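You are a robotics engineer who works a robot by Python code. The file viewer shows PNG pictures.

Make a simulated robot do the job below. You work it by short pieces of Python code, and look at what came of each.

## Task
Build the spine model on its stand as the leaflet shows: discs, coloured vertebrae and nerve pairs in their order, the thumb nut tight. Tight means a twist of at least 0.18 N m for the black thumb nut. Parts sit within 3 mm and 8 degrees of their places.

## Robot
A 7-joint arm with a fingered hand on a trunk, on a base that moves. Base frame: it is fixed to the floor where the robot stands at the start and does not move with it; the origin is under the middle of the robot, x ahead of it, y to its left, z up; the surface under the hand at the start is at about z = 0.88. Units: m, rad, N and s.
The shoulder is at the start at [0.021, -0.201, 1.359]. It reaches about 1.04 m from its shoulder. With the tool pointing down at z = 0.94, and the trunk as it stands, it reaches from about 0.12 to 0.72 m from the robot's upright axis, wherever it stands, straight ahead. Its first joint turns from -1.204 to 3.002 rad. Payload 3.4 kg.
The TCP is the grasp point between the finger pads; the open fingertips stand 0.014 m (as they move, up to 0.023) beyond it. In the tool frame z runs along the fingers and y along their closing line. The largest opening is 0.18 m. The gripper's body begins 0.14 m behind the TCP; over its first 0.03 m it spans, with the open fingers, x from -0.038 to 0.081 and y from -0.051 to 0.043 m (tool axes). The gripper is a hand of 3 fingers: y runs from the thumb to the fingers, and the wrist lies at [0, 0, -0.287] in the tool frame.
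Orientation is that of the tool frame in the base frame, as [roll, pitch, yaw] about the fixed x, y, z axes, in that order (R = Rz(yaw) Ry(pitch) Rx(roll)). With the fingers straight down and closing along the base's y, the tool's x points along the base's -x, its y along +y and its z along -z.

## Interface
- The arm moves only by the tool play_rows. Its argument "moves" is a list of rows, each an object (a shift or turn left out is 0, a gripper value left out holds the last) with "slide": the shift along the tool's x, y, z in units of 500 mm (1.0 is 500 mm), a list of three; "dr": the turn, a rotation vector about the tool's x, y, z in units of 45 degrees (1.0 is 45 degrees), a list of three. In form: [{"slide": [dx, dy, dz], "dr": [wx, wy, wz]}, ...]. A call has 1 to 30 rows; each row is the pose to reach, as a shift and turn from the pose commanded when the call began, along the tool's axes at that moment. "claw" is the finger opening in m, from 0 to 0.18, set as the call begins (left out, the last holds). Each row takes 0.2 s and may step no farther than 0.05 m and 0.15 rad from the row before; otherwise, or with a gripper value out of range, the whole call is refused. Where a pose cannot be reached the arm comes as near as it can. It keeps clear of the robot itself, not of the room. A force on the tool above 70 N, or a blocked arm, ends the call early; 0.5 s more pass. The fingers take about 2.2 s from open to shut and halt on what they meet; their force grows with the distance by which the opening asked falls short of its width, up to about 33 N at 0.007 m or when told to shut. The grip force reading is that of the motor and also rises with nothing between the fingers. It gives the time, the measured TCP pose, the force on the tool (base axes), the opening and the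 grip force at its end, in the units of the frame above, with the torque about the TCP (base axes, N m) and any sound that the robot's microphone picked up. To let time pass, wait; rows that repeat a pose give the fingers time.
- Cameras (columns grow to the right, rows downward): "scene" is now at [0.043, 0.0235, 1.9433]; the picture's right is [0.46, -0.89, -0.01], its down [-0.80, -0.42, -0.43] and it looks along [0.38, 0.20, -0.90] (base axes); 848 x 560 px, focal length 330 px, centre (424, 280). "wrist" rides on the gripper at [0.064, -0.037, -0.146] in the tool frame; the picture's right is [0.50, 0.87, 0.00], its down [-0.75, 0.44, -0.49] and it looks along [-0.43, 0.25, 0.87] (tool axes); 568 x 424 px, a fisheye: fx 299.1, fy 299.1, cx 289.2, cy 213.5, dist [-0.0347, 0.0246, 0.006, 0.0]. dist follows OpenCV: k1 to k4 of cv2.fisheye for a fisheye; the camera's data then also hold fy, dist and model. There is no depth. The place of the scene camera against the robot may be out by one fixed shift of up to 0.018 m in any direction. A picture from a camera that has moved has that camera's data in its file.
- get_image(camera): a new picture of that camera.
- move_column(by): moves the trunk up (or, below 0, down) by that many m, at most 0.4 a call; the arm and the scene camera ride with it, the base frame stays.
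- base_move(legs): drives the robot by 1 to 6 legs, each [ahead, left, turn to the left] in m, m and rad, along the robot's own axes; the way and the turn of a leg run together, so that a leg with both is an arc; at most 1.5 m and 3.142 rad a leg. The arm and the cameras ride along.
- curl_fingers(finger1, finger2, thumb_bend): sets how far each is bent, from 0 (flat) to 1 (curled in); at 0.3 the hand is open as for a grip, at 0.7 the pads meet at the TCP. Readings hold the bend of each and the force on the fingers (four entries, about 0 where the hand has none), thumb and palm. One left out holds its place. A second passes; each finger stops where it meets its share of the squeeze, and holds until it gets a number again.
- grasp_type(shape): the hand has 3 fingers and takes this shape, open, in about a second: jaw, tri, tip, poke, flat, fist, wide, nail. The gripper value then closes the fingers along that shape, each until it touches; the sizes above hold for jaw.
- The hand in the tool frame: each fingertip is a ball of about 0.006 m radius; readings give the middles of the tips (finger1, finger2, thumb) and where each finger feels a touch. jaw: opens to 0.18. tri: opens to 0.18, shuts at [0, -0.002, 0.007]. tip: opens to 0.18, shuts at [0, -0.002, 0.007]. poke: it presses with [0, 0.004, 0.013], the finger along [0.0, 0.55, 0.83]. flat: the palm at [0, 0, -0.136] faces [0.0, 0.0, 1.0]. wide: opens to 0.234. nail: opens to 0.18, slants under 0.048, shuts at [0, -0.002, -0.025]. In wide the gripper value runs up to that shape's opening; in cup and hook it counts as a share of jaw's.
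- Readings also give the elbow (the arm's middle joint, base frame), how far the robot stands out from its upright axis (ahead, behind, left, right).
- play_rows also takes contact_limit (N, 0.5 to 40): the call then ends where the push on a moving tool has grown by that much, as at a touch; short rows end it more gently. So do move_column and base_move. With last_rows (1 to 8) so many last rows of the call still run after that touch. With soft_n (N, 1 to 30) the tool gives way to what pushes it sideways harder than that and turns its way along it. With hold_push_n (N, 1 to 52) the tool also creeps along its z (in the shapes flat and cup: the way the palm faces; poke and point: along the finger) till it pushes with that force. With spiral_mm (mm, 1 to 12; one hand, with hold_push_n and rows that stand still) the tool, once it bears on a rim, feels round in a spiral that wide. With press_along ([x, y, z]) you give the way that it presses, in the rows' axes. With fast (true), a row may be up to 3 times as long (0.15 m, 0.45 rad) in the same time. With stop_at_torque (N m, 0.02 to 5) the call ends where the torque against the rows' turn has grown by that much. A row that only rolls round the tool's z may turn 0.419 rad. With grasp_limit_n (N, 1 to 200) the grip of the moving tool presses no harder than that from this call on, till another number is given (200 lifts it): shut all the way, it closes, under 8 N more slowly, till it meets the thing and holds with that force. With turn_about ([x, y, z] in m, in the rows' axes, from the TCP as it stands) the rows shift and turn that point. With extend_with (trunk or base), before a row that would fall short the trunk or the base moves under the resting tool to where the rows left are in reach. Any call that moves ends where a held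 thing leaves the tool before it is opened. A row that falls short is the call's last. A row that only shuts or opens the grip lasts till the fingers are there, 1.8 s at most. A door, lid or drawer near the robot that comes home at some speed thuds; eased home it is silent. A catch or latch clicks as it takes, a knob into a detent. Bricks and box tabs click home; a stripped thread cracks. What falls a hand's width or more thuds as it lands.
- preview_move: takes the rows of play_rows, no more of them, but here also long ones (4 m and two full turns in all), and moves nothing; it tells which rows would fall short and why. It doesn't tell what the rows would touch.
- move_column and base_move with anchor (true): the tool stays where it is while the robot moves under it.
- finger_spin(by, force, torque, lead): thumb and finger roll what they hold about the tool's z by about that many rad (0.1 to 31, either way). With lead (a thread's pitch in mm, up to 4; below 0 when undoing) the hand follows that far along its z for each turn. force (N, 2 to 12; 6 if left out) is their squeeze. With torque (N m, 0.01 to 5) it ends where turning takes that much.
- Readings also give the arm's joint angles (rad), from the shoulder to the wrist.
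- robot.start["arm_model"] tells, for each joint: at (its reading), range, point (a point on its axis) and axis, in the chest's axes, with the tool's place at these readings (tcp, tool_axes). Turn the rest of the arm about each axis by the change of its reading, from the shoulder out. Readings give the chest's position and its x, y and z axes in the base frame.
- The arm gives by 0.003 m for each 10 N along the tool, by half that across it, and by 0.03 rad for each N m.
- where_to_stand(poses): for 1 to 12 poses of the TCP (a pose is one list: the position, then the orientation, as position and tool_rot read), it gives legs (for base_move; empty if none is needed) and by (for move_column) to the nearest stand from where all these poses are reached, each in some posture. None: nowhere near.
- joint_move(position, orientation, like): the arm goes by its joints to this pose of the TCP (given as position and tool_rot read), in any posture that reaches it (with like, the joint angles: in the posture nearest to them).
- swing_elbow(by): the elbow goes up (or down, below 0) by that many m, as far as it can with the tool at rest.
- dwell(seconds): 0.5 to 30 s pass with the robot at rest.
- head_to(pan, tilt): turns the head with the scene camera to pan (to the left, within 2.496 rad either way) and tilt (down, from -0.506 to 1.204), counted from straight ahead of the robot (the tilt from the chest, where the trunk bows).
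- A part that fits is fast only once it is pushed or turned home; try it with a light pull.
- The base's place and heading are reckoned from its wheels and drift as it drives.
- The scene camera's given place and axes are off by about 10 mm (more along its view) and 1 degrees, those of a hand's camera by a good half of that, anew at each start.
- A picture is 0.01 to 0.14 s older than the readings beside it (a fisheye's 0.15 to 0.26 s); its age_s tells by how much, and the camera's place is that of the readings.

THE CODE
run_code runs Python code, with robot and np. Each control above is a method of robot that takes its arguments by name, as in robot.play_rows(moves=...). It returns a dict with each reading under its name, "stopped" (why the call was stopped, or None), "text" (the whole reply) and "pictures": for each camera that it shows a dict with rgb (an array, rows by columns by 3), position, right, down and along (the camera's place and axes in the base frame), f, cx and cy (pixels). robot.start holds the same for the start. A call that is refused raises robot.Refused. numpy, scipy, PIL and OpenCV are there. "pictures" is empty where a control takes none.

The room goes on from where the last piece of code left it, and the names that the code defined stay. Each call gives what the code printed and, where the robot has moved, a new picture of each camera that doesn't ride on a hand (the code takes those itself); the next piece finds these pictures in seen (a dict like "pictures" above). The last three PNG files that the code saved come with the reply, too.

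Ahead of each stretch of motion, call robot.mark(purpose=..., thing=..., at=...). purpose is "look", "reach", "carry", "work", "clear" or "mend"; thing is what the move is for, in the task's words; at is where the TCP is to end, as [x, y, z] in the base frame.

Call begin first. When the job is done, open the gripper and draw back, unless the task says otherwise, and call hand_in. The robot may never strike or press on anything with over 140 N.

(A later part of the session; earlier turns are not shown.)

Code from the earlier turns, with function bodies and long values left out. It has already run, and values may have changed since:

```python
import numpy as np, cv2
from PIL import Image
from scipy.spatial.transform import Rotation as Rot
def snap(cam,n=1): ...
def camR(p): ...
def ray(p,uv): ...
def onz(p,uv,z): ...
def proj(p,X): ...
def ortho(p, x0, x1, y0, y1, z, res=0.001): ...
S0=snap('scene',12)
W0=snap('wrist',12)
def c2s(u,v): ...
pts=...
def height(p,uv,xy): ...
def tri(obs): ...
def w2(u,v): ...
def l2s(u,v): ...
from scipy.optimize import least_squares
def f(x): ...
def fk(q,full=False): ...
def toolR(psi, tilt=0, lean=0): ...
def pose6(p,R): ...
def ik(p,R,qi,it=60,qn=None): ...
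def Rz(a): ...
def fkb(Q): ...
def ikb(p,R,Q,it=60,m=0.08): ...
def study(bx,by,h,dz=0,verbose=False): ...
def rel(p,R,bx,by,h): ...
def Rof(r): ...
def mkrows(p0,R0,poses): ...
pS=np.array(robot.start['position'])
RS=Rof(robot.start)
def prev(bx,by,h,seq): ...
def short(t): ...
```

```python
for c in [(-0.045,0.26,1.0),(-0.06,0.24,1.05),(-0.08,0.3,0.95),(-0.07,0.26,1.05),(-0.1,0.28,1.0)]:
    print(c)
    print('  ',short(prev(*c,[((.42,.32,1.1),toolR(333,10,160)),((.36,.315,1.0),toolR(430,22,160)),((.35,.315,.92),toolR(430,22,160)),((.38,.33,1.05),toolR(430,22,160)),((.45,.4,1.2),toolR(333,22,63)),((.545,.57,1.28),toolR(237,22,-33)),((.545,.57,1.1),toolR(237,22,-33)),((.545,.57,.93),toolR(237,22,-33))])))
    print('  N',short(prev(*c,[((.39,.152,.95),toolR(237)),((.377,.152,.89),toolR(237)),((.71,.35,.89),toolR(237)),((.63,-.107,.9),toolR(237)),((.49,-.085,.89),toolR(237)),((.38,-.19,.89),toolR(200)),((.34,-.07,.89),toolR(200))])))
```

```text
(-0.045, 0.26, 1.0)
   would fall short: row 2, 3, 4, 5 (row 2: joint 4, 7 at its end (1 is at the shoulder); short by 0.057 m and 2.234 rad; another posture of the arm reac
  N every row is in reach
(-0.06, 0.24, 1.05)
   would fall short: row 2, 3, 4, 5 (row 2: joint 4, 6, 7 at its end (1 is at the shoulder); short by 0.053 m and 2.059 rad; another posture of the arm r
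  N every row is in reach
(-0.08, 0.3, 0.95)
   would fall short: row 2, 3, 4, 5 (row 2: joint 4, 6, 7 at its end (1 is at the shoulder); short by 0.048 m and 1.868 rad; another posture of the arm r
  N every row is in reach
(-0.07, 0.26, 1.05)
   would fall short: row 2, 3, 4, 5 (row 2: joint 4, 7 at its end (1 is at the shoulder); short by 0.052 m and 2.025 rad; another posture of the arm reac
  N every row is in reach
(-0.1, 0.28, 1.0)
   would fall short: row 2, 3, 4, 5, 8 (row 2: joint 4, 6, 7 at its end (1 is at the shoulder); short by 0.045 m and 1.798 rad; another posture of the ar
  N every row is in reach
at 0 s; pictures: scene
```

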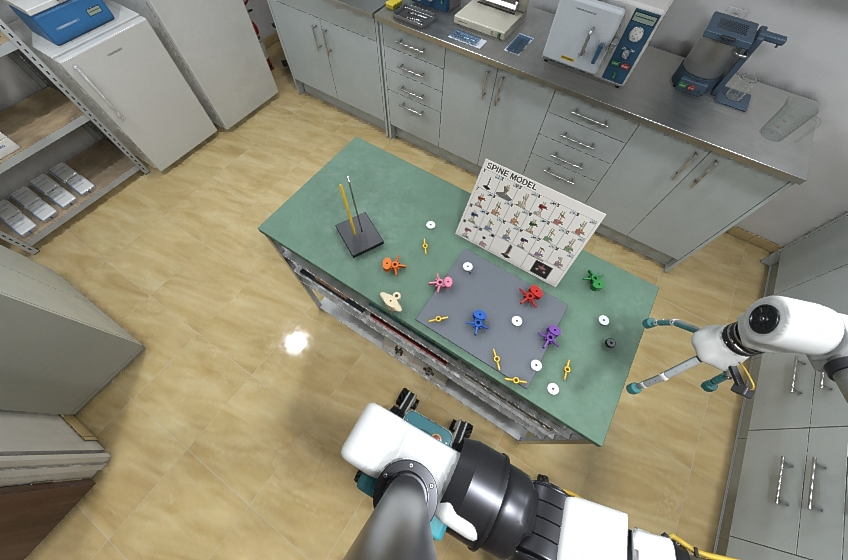

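```python
from scipy.spatial.transform import Slerp
from scipy.ndimage import gaussian_filter1d
class St: pass
G=St(); G.r=robot.start; G.pc=pS.copy(); G.Rc=RS.copy(); G.log=[]
def show(r):
    R=Rof(r)
    print('t',r['time_s'],'p',r['position'],'psi %.1f'%(np.degrees(np.arctan2(R[1,0],R[0,0]))%360),'z',R[:,2].round(4),'F',r['ft_force'],'T',r['wrist_torque'],'gap',r['finger_gap'],r['finger_force'],'stop',r['stopped'])
def upd(r,reset=False):
    G.r=r; G.log.append(r)
    if reset or r['stopped']: G.pc=np.array(r['position']); G.Rc=Rof(r)
    return r
def unwrap_rows(p0,R0,poses):
    rows=[];pv=np.zeros(3)
    for p,R in poses:
        v=Rot.from_matrix(R0.T@R).as_rotvec();n=np.linalg.norm(v)
        if n>1e-6:
            v=min([v*(n+k*2*np.pi)/n for k in (-1,0,1)],key=lambda u:np.linalg.norm(u-pv))
        pv=v
        rows.append(dict(slide=[float(x) for x in R0.T@(np.array(p)-p0)/0.5],dr=[float(x) for x in v/(np.pi/4)]))
    return rows
def psi_of(R): return np.degrees(np.arctan2(R[1,0],R[0,0]))
def path(p0,R0,wps,v=0.042,w=0.135,rnd=0.6,acc=3.0):
    # wps: list of (p,R); dense samples in units of rows, corners rounded, speed ramped
    P=[np.array(p0)];Q=[Rot.from_matrix(R0).as_quat()];pp,RR=np.array(p0),R0
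    for p,R in wps:
        p=np.array(p,float);rv=Rot.from_matrix(R@RR.T).as_rotvec()
        n=max(2,int(np.ceil(20*max(np.linalg.norm(p-pp)/v,np.linalg.norm(rv)/w))))
        for s in np.arange(1,n+1)/n:
            P.append(pp+s*(p-pp));q=(Rot.from_rotvec(rv*s)*Rot.from_matrix(RR)).as_quat();Q.append(q*np.sign(q@Q[-1]))
        pp,RR=p,R
    X=np.c_[np.array(P),np.array(Q)]
    if len(wps)>1 and rnd>0:
        k=min(len(X)-1,int(80*rnd)+1)
        Xp=np.r_[2*X[0]-X[k:0:-1],X,2*X[-1]-X[-2:-k-2:-1]]
        Y=gaussian_filter1d(Xp,20*rnd,axis=0,mode='nearest')[k:-k];Y[0]=X[0];Y[-1]=X[-1];X=Y
    L=(len(X)-1)/20; N=int(np.ceil(L+min(acc-1,L)))
    i=np.arange(N)+.5; sp=np.minimum(1,np.minimum(i,N-i)/max(acc-1,.5)); s=np.cumsum(sp)/sp.sum()*(len(X)-1)
    Z=np.array([np.interp(s,np.arange(len(X)),X[:,j]) for j in range(7)]).T
    return [(z[:3],Rot.from_quat(z[3:]).as_matrix()) for z in Z]
def play(poses,quiet=False,**kw):
    for i in range(0,len(poses),30):
        ch=poses[i:i+30]
        r=robot.play_rows(moves=unwrap_rows(G.pc,G.Rc,ch),**kw)
        G.pc,G.Rc=np.array(ch[-1][0],float),ch[-1][1]; upd(r)
        if r['stopped'] or 'short' in r['text'] or 'sound' in r['text'] : print(r['text'])
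        if r['stopped']: break
    if not quiet: show(r)
    return r
def go(wps,v=0.042,w=0.135,rnd=0.6,acc=3.0,hold=0,**kw):
    ps=path(G.pc,G.Rc,wps,v,w,rnd,acc); return play(ps+[ps[-1]]*hold,**kw)
def check(wps):
    return robot.preview_move(moves=unwrap_rows(G.pc,G.Rc,wps))['text'].split('\n')[0]
bx,by,h=-0.055,0.25,1.03
p1,_=rel((.44,.35,1.2),np.eye(3),bx,by,h); print(p1)
robot.mark(purpose='reach',thing='sacrum',at=[0.44,0.35,1.2])
r=go([(p1,toolR(180))],claw=0.11)
print(r['text'])
r=upd(robot.base_move(legs=[[bx,by,0],[0,0,h]]),True); print(r['text'])
W1=snap('wrist',10); W1['r']=G.r
Image.fromarray(W1['rgb']).resize((1420,1060),Image.LANCZOS).save('w.png')
```

```text
[ 0.34056523 -0.37288112  1.2       ]
t 2.5 p [0.3397, -0.3701, 1.2008] psi 179.9 z [-2.e-03 -4.e-04 -1.e+00] F [0.0, -0.5, 0.8] T [0.0, -0.05, 0.0] gap 0.1091 0.0 stop None
time_s: 2.5
position: [0.3397, -0.3701, 1.2008]
tool_rot: [3.142, -0.002, 3.14]
ft_force: [0.0, -0.5, 0.8]
wrist_torque: [0.0, -0.05, 0.0]
finger_gap: 0.1091
finger_force: 0.0
shape: jaw
bend: [0.46, 0.46, 0.46]
finger forces: [0.0, 0.0, 0.0, 0.1, 0.1, 0.0]
fingertips: [[0.0532, 0.0307, 0.0068], [-0.0529, 0.0313, 0.0066], [0.0004, -0.0609, 0.0069]]
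joint angles: [0.098, 1.96, 0.024, 2.073, -1.175, 1.492, 2.046]
elbow: [0.0375, -0.5574, 1.5063]
joints allow a turn about the tool's z of: [1.396, -5.061]
trunk travel left (down, up): [-0.465, 0.077]
robot x, y, heading: [0.0005, 0.0023, -0.004]
stands out: [0.419, 0.256, 0.238, 0.648]
chest position: [0.0018, -0.0084, 1.3567]
chest axes: [[1.0, 0.0, -0.0046], [0.0, 1.0, 0.0057], [0.0046, -0.0057, 1.0]]
head pan, tilt: [0.48, 1.133]
time_s: 7.0
position: [0.4416, 0.3421, 1.201]
tool_rot: [3.14, 0.0, -2.132]
ft_force: [-0.3, 0.6, -1.1]
wrist_torque: [0.0, 0.02, -0.01]
finger_gap: 0.1091
finger_force: 0.1
shape: jaw
bend: [0.46, 0.46, 0.46]
finger forces: [0.1, 0.1, 0.0, 0.0, 0.0, 0.0]
fingertips: [[0.0532, 0.0307, 0.0068], [-0.0529, 0.0313, 0.0066], [0.0004, -0.0609, 0.0069]]
joint angles: [0.101, 1.96, 0.021, 2.073, -1.175, 1.494, 2.044]
elbow: [0.4362, -0.0107, 1.5073]
trunk travel left (down, up): [-0.464, 0.079]
robot x, y, heading: [-0.0566, 0.2535, 1.01]
stands out: [0.419, 0.285, 0.259, 0.648]
chest position: [-0.0464, 0.2499, 1.3582]
chest axes: [[0.5303, 0.8478, -0.0045], [-0.8478, 0.5304, 0.0056], [0.0072, 0.0008, 1.0]]
head pan, tilt: [0.48, 1.133]
at 7 s; pictures: scene, w.png
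```

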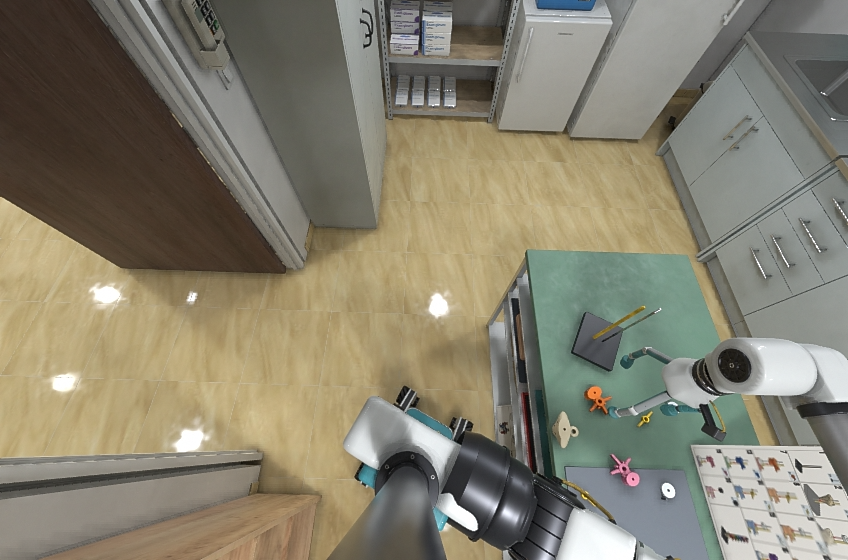

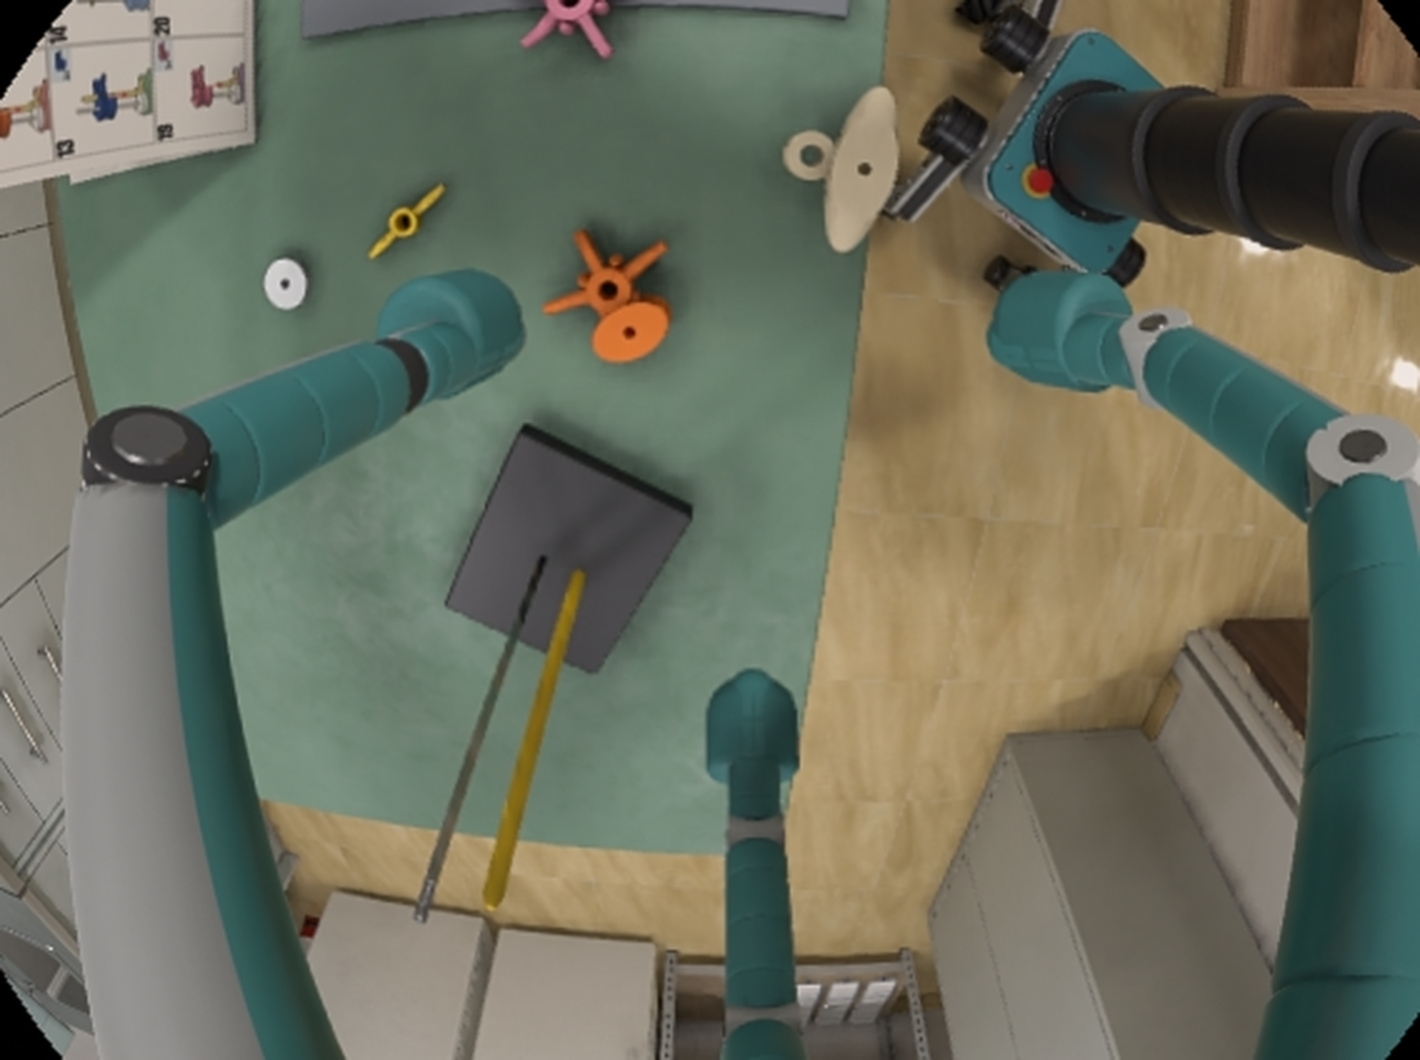

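```python
import pickle
WP=[]
def wsnap(n=8,name='w.png',scale=2.5):
    p=snap('wrist',n); p['r']=G.r; p['P']=np.array(G.r['position']); p['R']=Rof(G.r); WP.append(p)
    if name: Image.fromarray(p['rgb']).resize((int(568*scale),int(424*scale)),Image.LANCZOS).save(name)
    return p
W1['P']=np.array(G.r['position']);W1['R']=Rof(G.r);WP.append(W1)
W0['P']=pS;W0['R']=RS
for w in (W0,W1):
    print(w['R'].T@(np.array(w['position'])-w['P']), (w['R'].T@camR(w)).T.round(4))
robot.mark(purpose='look',thing='parts on the table',at=G.r['position'])
upd(robot.head_to(pan=-0.72,tilt=1.05))
S1=snap('scene',8)
robot.mark(purpose='reach',thing='sacrum',at=[0.35,0.32,0.94])
go([((.425,.335,1.14),toolR(280))],hold=1)
W2=wsnap()
Image.fromarray(S1['rgb']).crop((250,120,650,420)).resize((1400,1050),Image.LANCZOS).save('s.png')
print(G.r['text'])
```

```text
[ 0.06413924 -0.03843548 -0.14643897] [[ 0.4999  0.866  -0.0036]
 [-0.7539  0.4332 -0.494 ]
 [-0.4263  0.2497  0.8694]]
[ 0.06525487 -0.03594371 -0.14725743] [[ 0.5017  0.865   0.    ]
 [-0.7536  0.4371 -0.4909]
 [-0.4247  0.2463  0.8712]]
t 11.6 p [0.4223, 0.3348, 1.1397] psi 280.0 z [-0.0048 -0.0049 -1.    ] F [0.8, 0.4, -0.3] T [-0.03, 0.01, 0.01] gap 0.1091 0.0 stop None
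time_s: 11.6
position: [0.4223, 0.3348, 1.1397]
tool_rot: [3.136, -0.004, -1.397]
ft_force: [0.8, 0.4, -0.3]
wrist_torque: [-0.03, 0.01, 0.01]
finger_gap: 0.1091
finger_force: 0.0
shape: jaw
bend: [0.46, 0.46, 0.46]
finger forces: [0.0, 0.0, 0.1, 0.1, 0.0, 0.0]
fingertips: [[0.0532, 0.0307, 0.0068], [-0.0529, 0.0313, 0.0066], [0.0004, -0.0609, 0.0069]]
joint angles: [0.082, 1.806, -0.014, 2.168, -1.339, 1.497, 1.415]
elbow: [0.4562, -0.0166, 1.4508]
joints allow a turn about the tool's z of: [2.094, -4.363]
trunk travel left (down, up): [-0.464, 0.079]
robot x, y, heading: [-0.0567, 0.2534, 1.008]
stands out: [0.41, 0.285, 0.259, 0.664]
chest position: [-0.0463, 0.2497, 1.3582]
chest axes: [[0.5309, 0.8474, -0.0046], [-0.8474, 0.531, 0.0058], [0.0073, 0.0008, 1.0]]
head pan, tilt: [-0.719, 1.051]
at 12 s; pictures: scene, w.png, s.png
```

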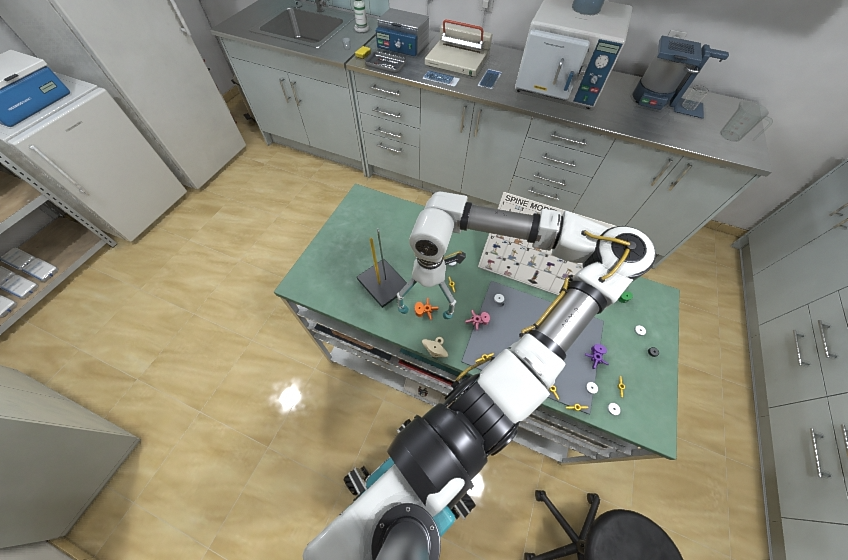

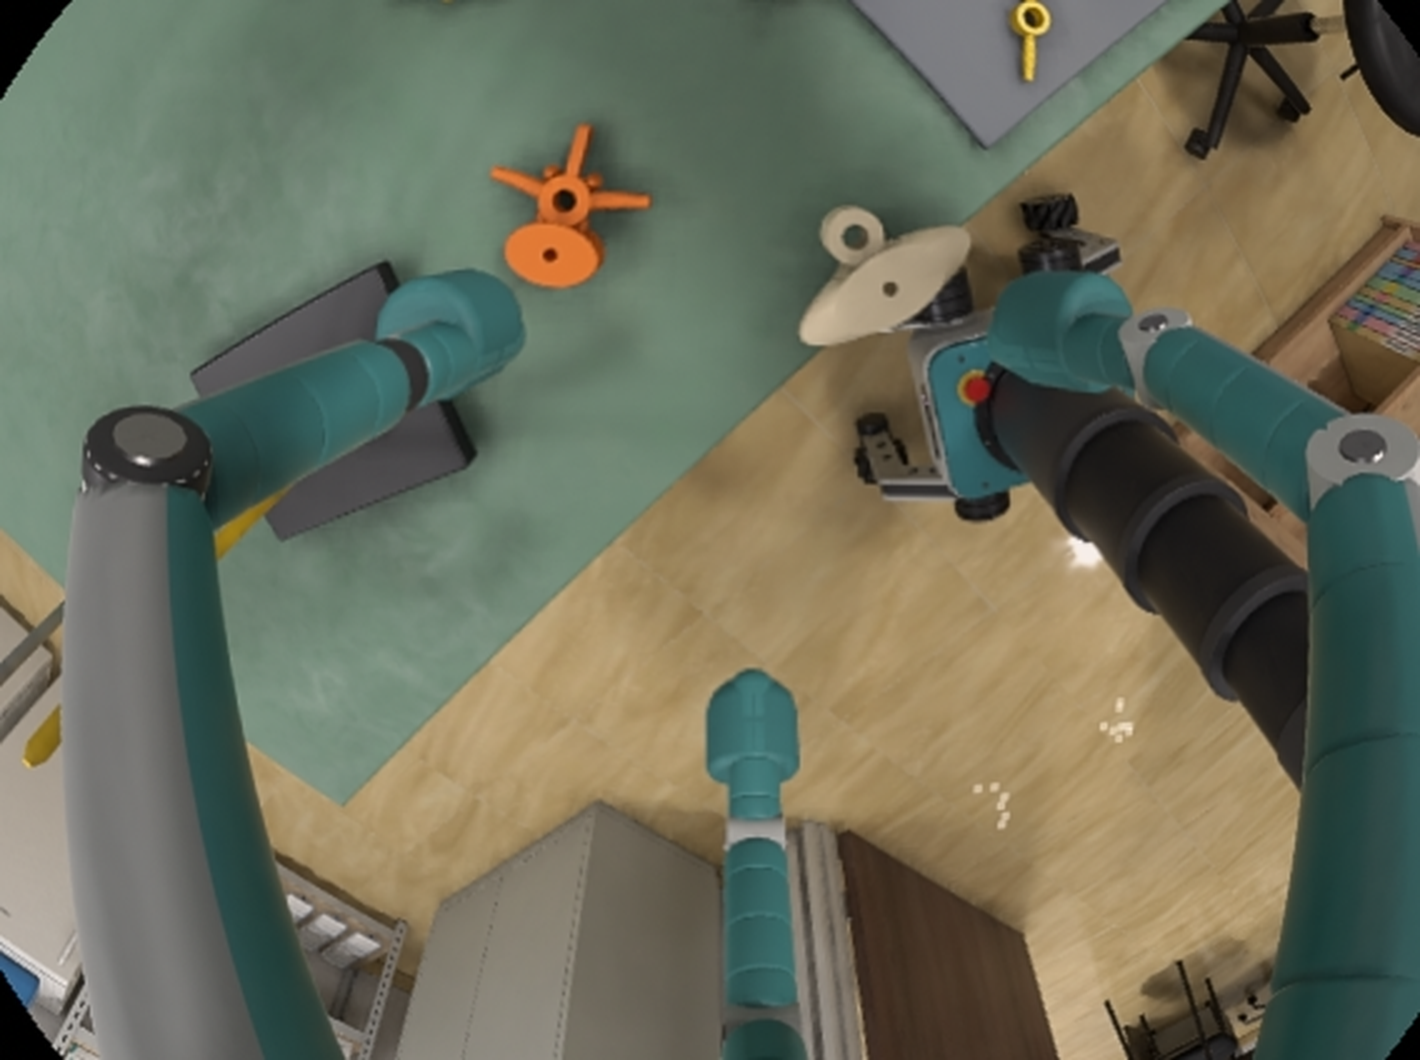

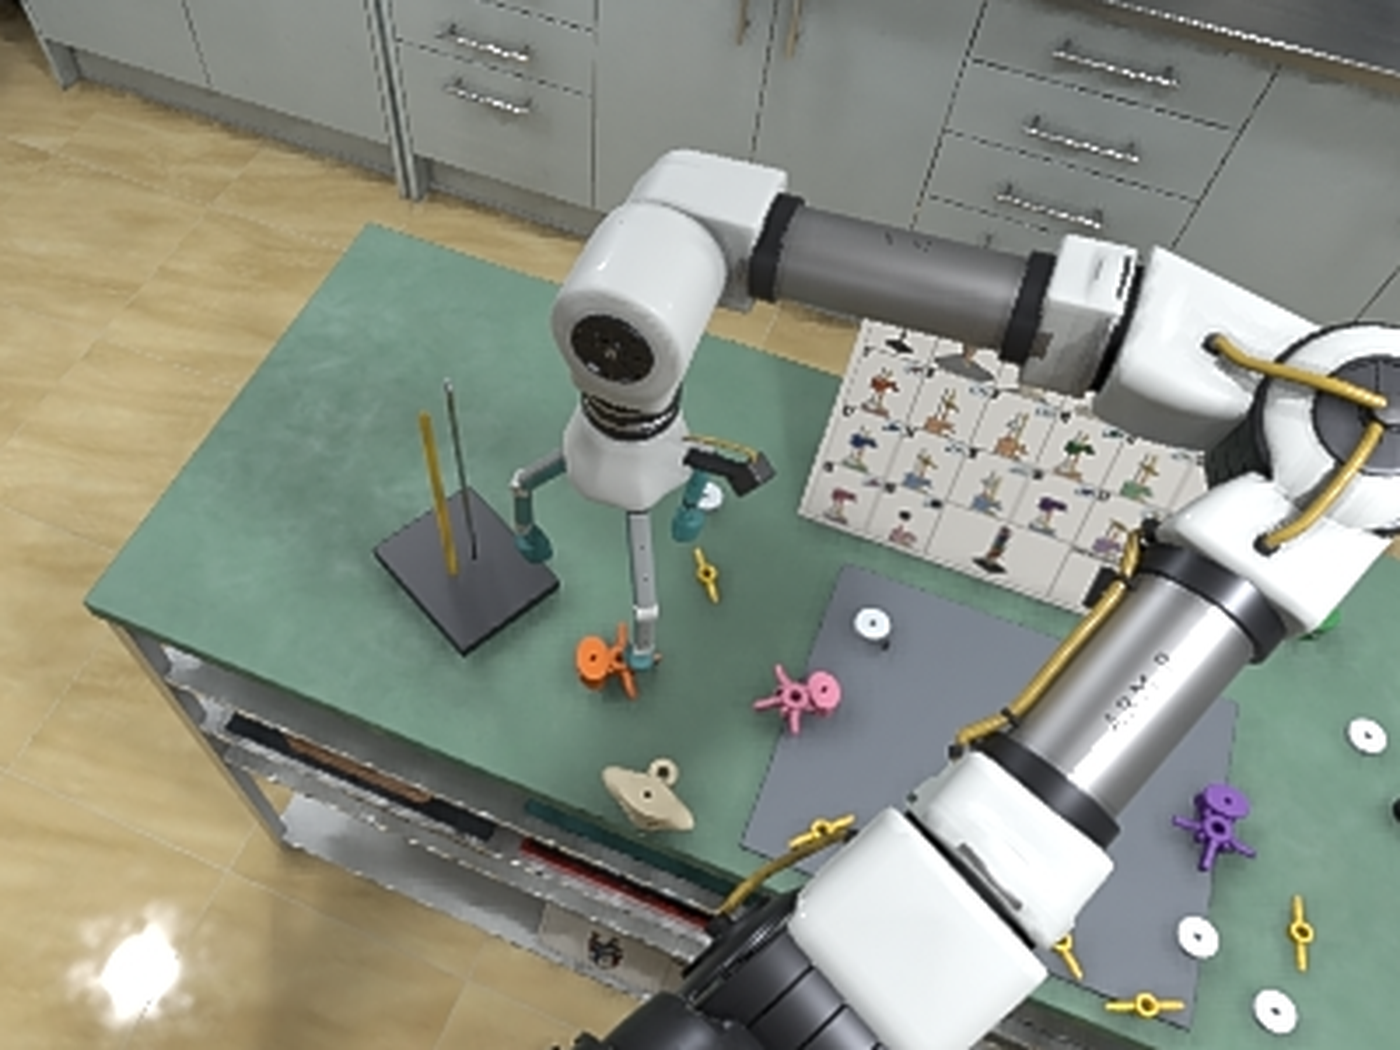

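```python
def crop(p,u,v,r=30,s=10,grid=True,marks=None):
    u0,v0=int(round(u))-r,int(round(v))-r
    M=np.float32([[s,0,-(u0-.5)*s-.5],[0,s,-(v0-.5)*s-.5]])
    im=cv2.warpAffine(p['rgb'],M,(2*r*s,2*r*s),flags=cv2.INTER_CUBIC)
    if marks is not None:
        for m in np.atleast_2d(marks):
            c=(M@np.r_[m,1]); cv2.circle(im,(int(round(c[0])),int(round(c[1]))),2,(255,0,255),-1)
    if grid:
        for k in range(u0,u0+2*r):
            if k%10==0: x=int(M[0]@[k,0,1]); cv2.line(im,(x,0),(x,8),(255,255,255)); cv2.putText(im,str(k),(x-12,20),0,.4,(255,255,255))
        for k in range(v0,v0+2*r):
            if k%10==0: y=int(M[1]@[0,k,1]); cv2.line(im,(0,y),(8,y),(255,255,255)); cv2.putText(im,str(k),(10,y+4),0,.4,(255,255,255))
    return im
def sheet(ims,name,cols=3):
    h=max(i.shape[0] for i in ims);w=max(i.shape[1] for i in ims);rows=-(-len(ims)//cols)
    S=np.zeros((rows*h,min(cols,len(ims))*w,3),np.uint8)
    for k,i in enumerate(ims): S[k//cols*h:k//cols*h+i.shape[0],k%cols*w:k%cols*w+i.shape[1]]=i
    Image.fromarray(S).save(name)
def s1(u,v): return (250+u/3.5-.5,120+v/3.5-.5)
print('sac',tri([(W1,w2(865,169)),(W2,w2(890,289))]),tri([(W1,w2(865,169)),(W2,w2(890,289)),(S1,s1(647,794))]))
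print('sacring',tri([(W1,w2(808,155)),(W2,w2(851,235))]))
print('org',tri([(W1,w2(629,333)),(W2,w2(550,255))]),tri([(W1,w2(629,333)),(W2,w2(550,255)),(S1,s1(593,658))]))
print('plate',tri([(W1,w2(692,516)),(W2,w2(467,465))]),tri([(W1,w2(524,429)),(W2,w2(378,265))]),tri([(W1,w2(446,603)),(W2,w2(191,378))]),tri([(W1,w2(594,673)),(W2,w2(283,540))]))
print('cordtip',tri([(W1,w2(491,908)),(W2,w2(26,764))]),tri([(W1,w2(491,908)),(S1,s1(424,413))]))
print('rodtip',tri([(W1,w2(421,918)),(S1,s1(447,380))]))
print('rodbase',tri([(W1,w2(543,558)),(S1,s1(474,557))]),'cordbase',tri([(W1,w2(579,574)),(S1,s1(453,575))]))
sheet([crop(W1,340,68,40,8),crop(W2,355,110,40,8),crop(W1,182,345,40,8),crop(W2,225,85,40,8)],'a.png',2)
sheet([crop(S1,435,347,22,14),crop(S0,391,301,22,14),crop(W1,160,88,22,14),crop(W1,114,113,22,14)],'b.png',2)
```

```text
sac (array([0.35287381, 0.27564136, 0.8873008 ]), [array([-0.4, -1.2]), array([-0.6,  1.2])]) (array([0.35740095, 0.28931647, 0.91231333]), [array([-0.3,  8.2]), array([-6.1, 10.2]), array([8.5, 1.7])])
sacring (array([0.38572304, 0.26748558, 0.87043968]), [array([-0.4, -1.2]), array([-0.6,  1.3])])
org (array([0.52066986, 0.41278753, 0.74456149]), [array([ 0. , -0.3]), array([-0.2,  0.2])]) (array([0.5172612 , 0.40808693, 0.79582369]), [array([-1.6,  3.7]), array([-3.6,  3.6]), array([3.4, 2.5])])
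plate (array([0.47544312, 0.55448474, 0.81115235]), [array([-1. ,  1.1]), array([ 1.7, -0.4])]) (array([0.62646471, 0.49542853, 0.74596478]), [array([-1.9,  1. ]), array([2.3, 0.4])]) (array([0.65877967, 0.56356468, 0.9140529 ]), [array([-1.8,  0.2]), array([1.8, 1.1])]) (array([0.56716772, 0.68161591, 0.85388509]), [array([-0.9,  0.5]), array([1.1, 0.1])])
cordtip (array([0.55820957, 0.55757332, 1.1740422 ]), [array([-3.7,  0.4]), array([4.2, 1.8])]) (array([0.55370531, 0.57544199, 1.15735015]), [array([ 6.4, -2.7]), array([ 0.7, -2.9])])
rodtip (array([0.57981664, 0.56043659, 1.17664712]), [array([ 7.5, -2.3]), array([ 1.1, -3. ])])
rodbase (array([0.60506786, 0.59171462, 0.80172269]), [array([ 0.6, -0.6]), array([-0.1, -0.5])]) cordbase (array([0.57308786, 0.60463004, 0.80835933]), [array([ 0.7, -0.7]), array([-0.2, -0.5])])
at 12 s; pictures: a.png, b.png
```

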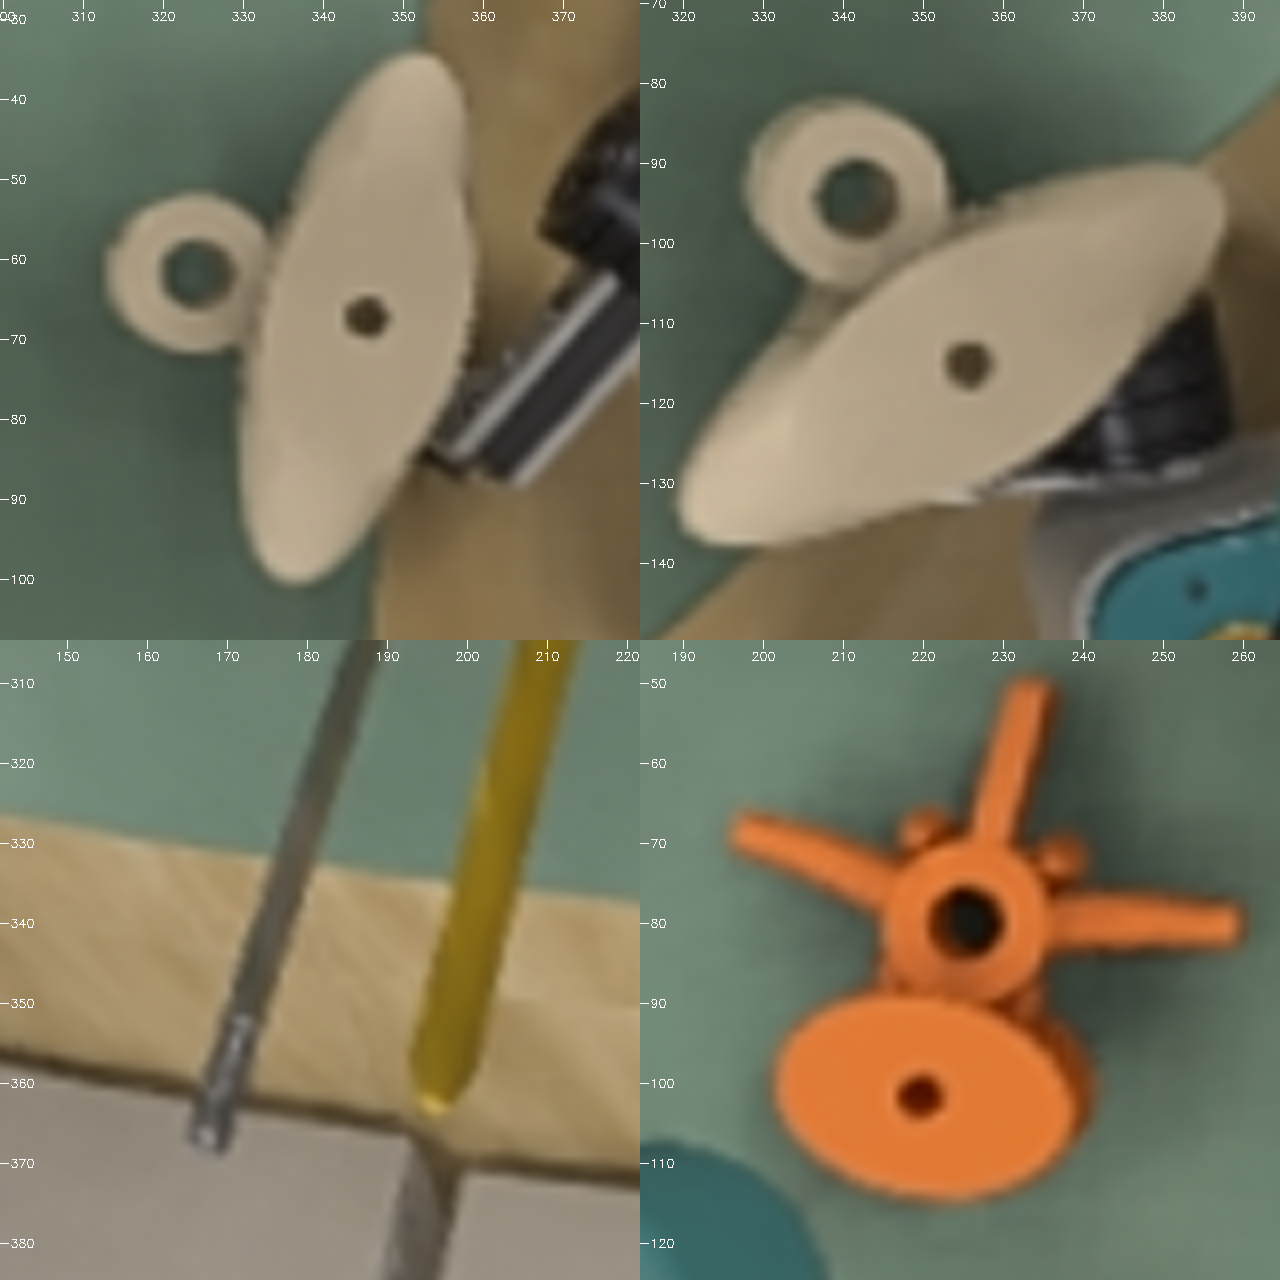

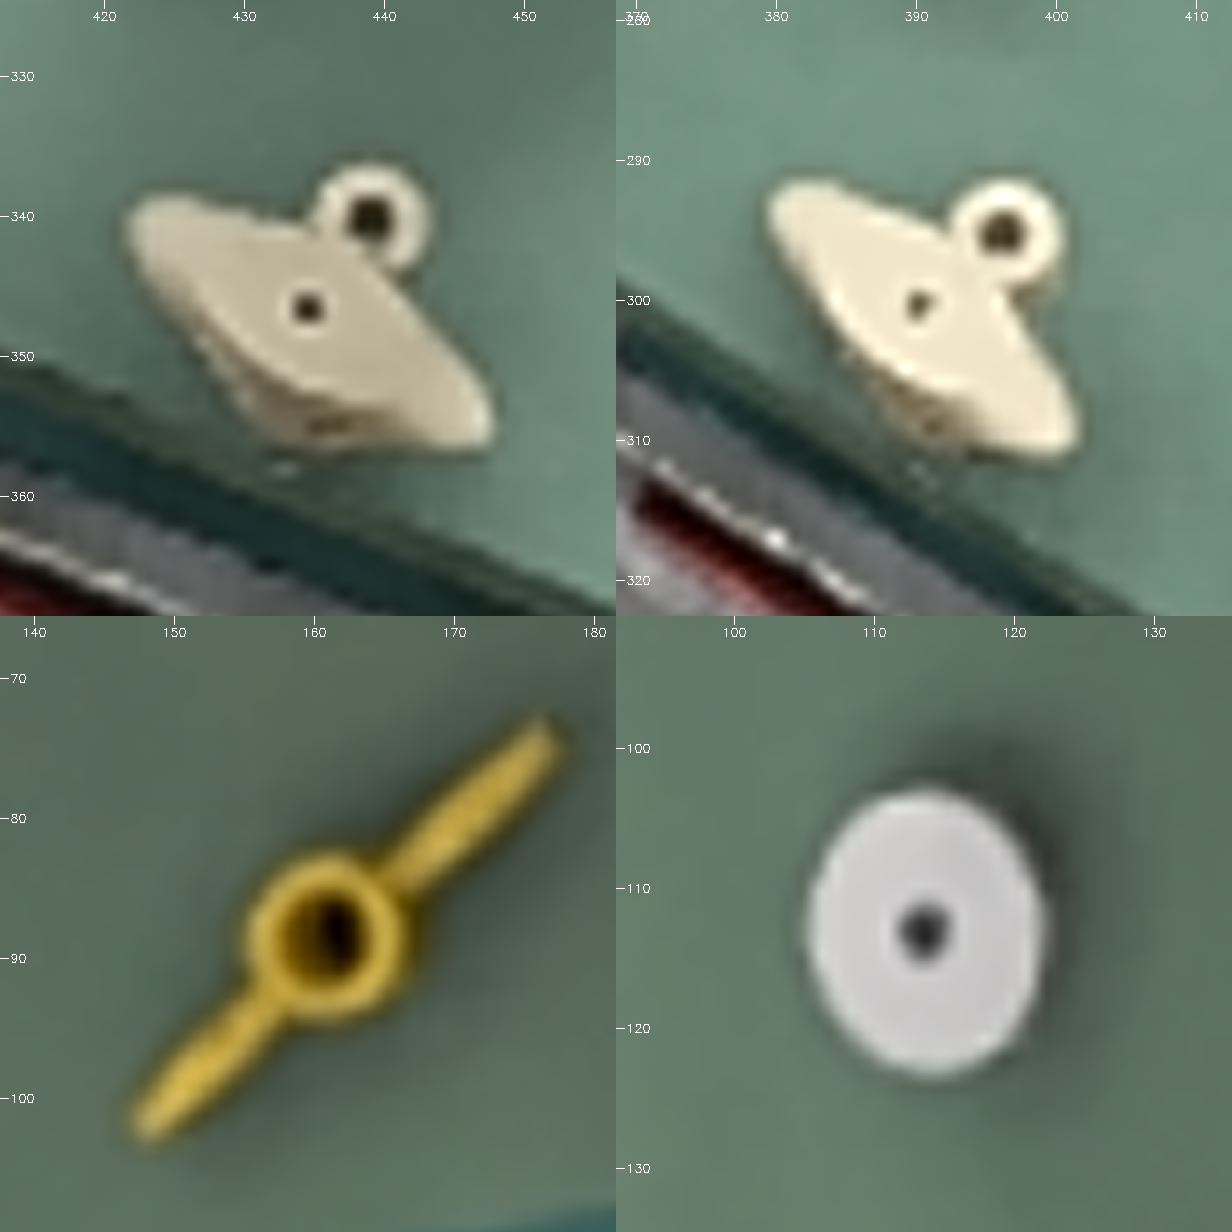

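```python
from scipy.ndimage import map_coordinates
def gray(p): return p['rgb'].astype(float)@[.3,.5,.2]
def blob(p,uv,r=3.0,sign=1,ch=None):
    g=gray(p) if ch is None else p['rgb'][...,ch].astype(float); c=np.array(uv,float)
    for it in range(6):
        a=np.arange(-r,r+.01,.25);U,V=np.meshgrid(c[0]+a,c[1]+a);m=(U-c[0])**2+(V-c[1])**2<=r*r
        z=sign*map_coordinates(g,[V,U],order=3,mode='nearest')
        lo,hi=z[m].min(),np.percentile(z[m],80)
        w=np.clip((lo+.65*(hi-lo)-z)/(.3*(hi-lo)),0,1)*m
        c=np.array([(w*U).sum(),(w*V).sum()])/w.sum()
    return c
OBS={}
def ob(name,p,uv,sig=0.25): OBS.setdefault(name,[]); OBS[name]=[o for o in OBS[name] if o[0] is not p]+[(p,np.array(uv,float),sig)]
for p,kind,st in [(S0,'s',0),(S1,'s',1),(W0,'w',0),(W1,'w',1),(W2,'w',1)]: p['kind']=kind;p['st']=st
for k in ['sac','org','pink','blue','red','purp','green','d1','d2','d3','d4','d5','d6','n1','n2','n3','n4','n5']: ob(k,S0,blob(S0,c2s(*pts[k]),2.2),.3)
for k,uv in dict(d5=(976,263),d4=(1031,381),d3=(1043,579),d6=(626,575),purp=(906,544),red=(925,704),blue=(1181,608),green=(624,724),d2=(1123,761),d1=(1155,855)).items(): ob(k,W0,blob(W0,w2(*uv),3.5 if k not in('d1','d2') else 2.2),.3)
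for k,uv in dict(n5=(881,349),n4=(1137,324),n3=(1179,424)).items(): ob(k,W0,w2(*uv),.5)
for k,uv in dict(sac=(647,794),org=(593,658),pink=(824,690),purp=(1227,801),d2=(872,623),d4=(1198,937),d5=(1275,1012),d6=(1367,736),n1=(706,575),n4=(1146,1004),n5=(1302,932)).items(): ob(k,S1,blob(S1,s1(*uv),2.2),.3)
ob('sac',W1,blob(W1,w2(865,169),5),.15);ob('sac',W2,blob(W2,w2(890,289),5),.15)
ob('org',W1,blob(W1,w2(629,333),4.5),.15);ob('org',W2,blob(W2,w2(550,255),5),.15)
ob('sacR',W1,(324.2,61.9));ob('sacR',W2,(341.7,94.4));ob('sacR',S1,(438.9,340.2),.3);ob('sacR',S0,(396.1,295.3),.3)
ob('orgR',W1,blob(W1,w2(608,290),6.5));ob('orgR',W2,(225.5,80.0));ob('orgR',S0,blob(S0,c2s(300,417),2.5),.3)
ob('d1',W1,(113.6,113.2));ob('n1',W1,(160.9,88.5));ob('n2',W2,w2(1030,18),.5)
ob('cordtip',W1,(195.7,363.2),.5);ob('cordtip',W2,w2(26,764),.7);ob('cordtip',S1,s1(424,413),.5);ob('cordtip',S0,c2s(83,98),.5)
ob('rodtip',W1,(167.5,367.5),.5);ob('rodtip',S1,s1(447,380),.5);ob('rodtip',S0,c2s(112,66),.5)
ob('rodbase',W1,w2(543,558),.5);ob('rodbase',S1,s1(474,557),.5);ob('rodbase',S0,c2s(167,287),.5)
ob('cordbase',W1,w2(579,576),.7);ob('cordbase',S1,s1(453,574),.7);ob('cordbase',S0,c2s(141,298),.7)
for k,a,b,c,d in [('pA',(692,518),(467,466),(465,650),(135,382)),('pB',(524,429),(378,266),(559,583),(255,325)),('pC',(446,603),(191,378),None,(181,209)),('pD',(594,673),(283,540),(374,551),(62,262))]:
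    ob(k,W1,w2(*a),.7);ob(k,W2,w2(*b),.7);ob(k,S0,c2s(*d),.7)
    if c: ob(k,S1,s1(*c),.7)
ob('mA',W1,w2(847,16),.6);ob('mA',W2,w2(987,146),.6);ob('mA',S0,c2s(383,634),.6);ob('mA',S1,s1(741,846),.6)
ob('mB',W1,w2(305,37),.6);ob('mB',S0,c2s(582,357),.6);ob('mB',S1,s1(846,564),.6);ob('mB',W0,w2(1096,807),.8)
ob('tA',W2,w2(344,805),.6);ob('tA',S1,s1(86,602),.6);ob('tA',S0,(259,229),.8)
def corr(p,cal,d=None):
    c=cal[p['kind']];R=camR(p);o=np.array(p['position'],float)
    o=o+R@c[3:6];R=R@Rot.from_rotvec(c[:3]).as_matrix()
    if d is not None: o=o+d[3:];R=Rot.from_rotvec(d[:3]).as_matrix()@R
    if p['st']!=cal['ref']:
        b=cal['st'][p['st']];M=Rz(b[2]);o=M@o+[b[0],b[1],0];R=M@R
    q=dict(p);q.update(position=o,right=R[:,0],down=R[:,1],along=R[:,2]);return q
CAL=dict(s=np.zeros(6),w=np.zeros(6),ref=1,st={0:np.zeros(3)})
def BA(extra=None,ps=0.0007,rsig=0.002,verbose=True):
    names=[k for k in OBS if len(OBS[k])>=2]
    pics=[];
    for k in names:
        for o in OBS[k]:
            if not any(o[0] is q for q in pics): pics.append(o[0])
    idx=[[ (i,o[1],o[2]) for i,k in enumerate(names) for o in OBS[k] if o[0] is p] for p in pics]
    X0=np.array([PT[k] if k in PT else tri([(corr(o[0],CAL),o[1]) for o in OBS[k]])[0] for k in names])
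    sts=sorted(CAL['st']);n0=12+3*len(sts);n1=n0+6*len(pics)
    def unpack(x): return dict(s=x[:6],w=x[6:12],ref=CAL['ref'],st={s:x[12+3*i:15+3*i] for i,s in enumerate(sts)}),x[n0:n1].reshape(-1,6),x[n1:].reshape(-1,3)
    def f(x,parts=False):
        cal,D,X=unpack(x);res=[]
        for p,d,I in zip(pics,D,idx):
            res.append(((np.atleast_2d(proj(corr(p,cal,d),X[[i[0] for i in I]]))-np.array([i[1] for i in I]))/np.array([i[2] for i in I])[:,None]).ravel())
        if parts: return res
        res+=[cal['s']/([.015]*3+[.012]*3),cal['w']/([.009]*3+[.005]*3),x[12:n0]/.02,(D/([rsig]*3+[ps]*3)).ravel()]
        if extra: res.append(extra(dict(zip(names,X))))
        return np.concatenate(res)
    x0=np.r_[CAL['s'],CAL['w'],np.concatenate([CAL['st'][s] for s in sts]),np.zeros(6*len(pics)),X0.ravel()]
    r=least_squares(f,x0,loss='soft_l1',f_scale=2,x_scale=0.003,max_nfev=40)
    cal,D,X=unpack(r.x);CAL.update(cal)
    for p,d in zip(pics,D): p['d']=d
    PT.update(zip(names,X))
    cov=np.linalg.inv(r.jac.T@r.jac);sd=np.sqrt(np.diag(cov))
    if verbose:
        print('cost',r.cost,'n',len(r.fun),'s',cal['s'].round(4),'\nw',cal['w'].round(4),'+-',sd[6:12].round(4),cal['st'])
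        for p,d,rr,I in zip(pics,D,f(r.x,True),idx): print(p['kind'],(d*1000).round(1),'rms %.2f'%rr.std(),[names[I[j//2][0]] for j in np.where(abs(rr)>3)[0]])
    return dict(zip(names,sd[n1:].reshape(-1,3)))
PT={}
def ex(X):
    dz=[X[k][2] for k in ('d1','d2','d3','d4','d5','d6')];pz=[X[k][2] for k in('pA','pB','pC','pD','rodbase','cordbase')]
    return np.r_[(np.array(dz)-np.mean(dz))/.002,(np.array(pz)-np.mean(pz))/.0005,(X['rodtip']-X['rodbase'])[:2]/.001,(X['cordtip']-X['cordbase'])[:2]/.001,(X['tA'][2]-.88)/.01,(X['mA'][2]-X['tA'][2]-.002)/.002,(X['mB'][2]-X['mA'][2])/.0005]
sd=BA(ex)
for k in PT: print(k,PT[k].round(4),(sd[k]*1000).round(1))
```

```text
cost 53.75181471484005 n 254 s [ 0.0151  0.0125 -0.0298  0.0085  0.0096 -0.0039] 
w [-0.0025  0.0039 -0.0067 -0.009  -0.0062  0.0366] +- [0.003  0.0039 0.0055 0.0019 0.0044 0.0075] {0: array([-0.00146419, -0.00878378, -0.00737154])}
s [ 1.3 -0.8 -1.5  0.2  0.  -0.1] rms 0.49 []
s [-1.4  0.6  1.6 -0.2 -0.   0. ] rms 0.48 []
w [ 0.7  3.7 -0.8 -0.9  0.2  0.5] rms 0.56 []
w [ 1.2 -1.3 -0.9  0.7  0.1 -0.9] rms 0.46 []
w [-1.3  0.4 -3.1 -0.2 -0.  -0. ] rms 0.36 []
sac [0.3698 0.2899 0.9101] [1.8 1.8 9.2]
org [0.5041 0.3883 0.8729] [2.4 2.5 9.7]
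pink [0.5382 0.1554 0.8873] [ 4.2  2.4 11.8]
blue [0.4793 0.004  0.8862] [2.5 2.8 9.4]
red [ 0.6556 -0.1364  0.8869] [3.6 3.7 9.4]
purp [ 0.5482 -0.2395  0.8871] [3.5 3.9 9.2]
green [ 0.7952 -0.3276  0.8784] [5.2 5.  9.6]
d1 [0.7428 0.3319 0.8624] [4.  3.3 9.6]
d2 [0.6386 0.1216 0.8685] [3.1 2.8 9.5]
d3 [ 0.5265 -0.1167  0.8682] [3.  3.3 9.4]
d4 [ 0.4144 -0.2272  0.8689] [3.1 3.6 9.3]
d5 [ 0.3725 -0.3014  0.8627] [3.4 4.  9.3]
d6 [ 0.6763 -0.3839  0.8638] [4.6 4.9 9.4]
n1 [0.6474 0.3054 0.8577] [ 3.8  2.8 10.8]
n2 [0.4046 0.1243 0.8652] [1.9 2.2 9.5]
n3 [ 0.3715 -0.1069  0.8698] [2.6 3.1 9.4]
n4 [ 0.3383 -0.1868  0.8703] [2.9 3.4 9.3]
n5 [ 0.4515 -0.3225  0.8645] [3.6 4.1 9.3]
sacR [0.3974 0.2831 0.904 ] [1.8 1.8 9.2]
orgR [0.5156 0.3619 0.8688] [ 2.4  2.5 10.1]
cordtip [0.5567 0.5637 1.1445] [3.2 3.6 8.6]
rodtip [0.5819 0.5492 1.1627] [3.3 3.7 8.7]
rodbase [0.5815 0.5496 0.866 ] [3.3 3.7 9.6]
cordbase [0.5566 0.5644 0.8661] [3.3 3.7 9.6]
pA [0.4737 0.5206 0.866 ] [2.8 3.3 9.6]
pB [0.5821 0.4516 0.8659] [3.1 3.2 9.6]
pC [0.6668 0.5907 0.8659] [4.  4.5 9.6]
pD [0.5561 0.6565 0.866 ] [3.7 4.5 9.6]
mA [0.3696 0.1933 0.8542] [1.9 1.9 9.5]
mB [0.7095 0.1653 0.8543] [3.5 3.2 9.5]
tA [0.4064 0.922  0.8513] [4.8 6.3 9.5]
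at 12 s; pictures: none, as the robot has not moved
```

```python
CT=np.array([0.0645,-0.0372,-0.1465]);CR=np.array([[0.5,0.866,0],[-0.754,0.4353,-0.492],[-0.4261,0.246,0.8706]]).T
def toolcam(c=np.zeros(6)):
    R=CR@Rot.from_rotvec(c[:3]).as_matrix();q={k:W1[k] for k in('f','fy','cx','cy','dist','model')}
    q.update(position=CT+CR@c[3:],right=R[:,0],down=R[:,1],along=R[:,2]);return q
ims=[]
for w,tips in [(W0,robot.start['fingertips']),(W1,W1['r']['fingertips'])]:
    uv=proj(toolcam(),np.array(tips)); print(uv)
    for u in uv: ims.append(crop(w,*u,45,5,marks=[u]))
sheet(ims,'a.png',3)
sheet([crop(S0,650,323,20,12),crop(S0,637,388,20,12),crop(S0,711,384,20,12),crop(S1,402,274,20,12),crop(S1,446,267,20,12),crop(S1,434,303,20,12)],'b.png',3)
```

```text
[[437.83489605 119.94679731]
 [289.78916079 309.39367195]
 [141.74786706 119.21544416]]
[[385.86742338 145.57910095]
 [290.11571513 276.70904012]
 [193.54686941 145.34684426]]
at 12 s; pictures: a.png, b.png
```

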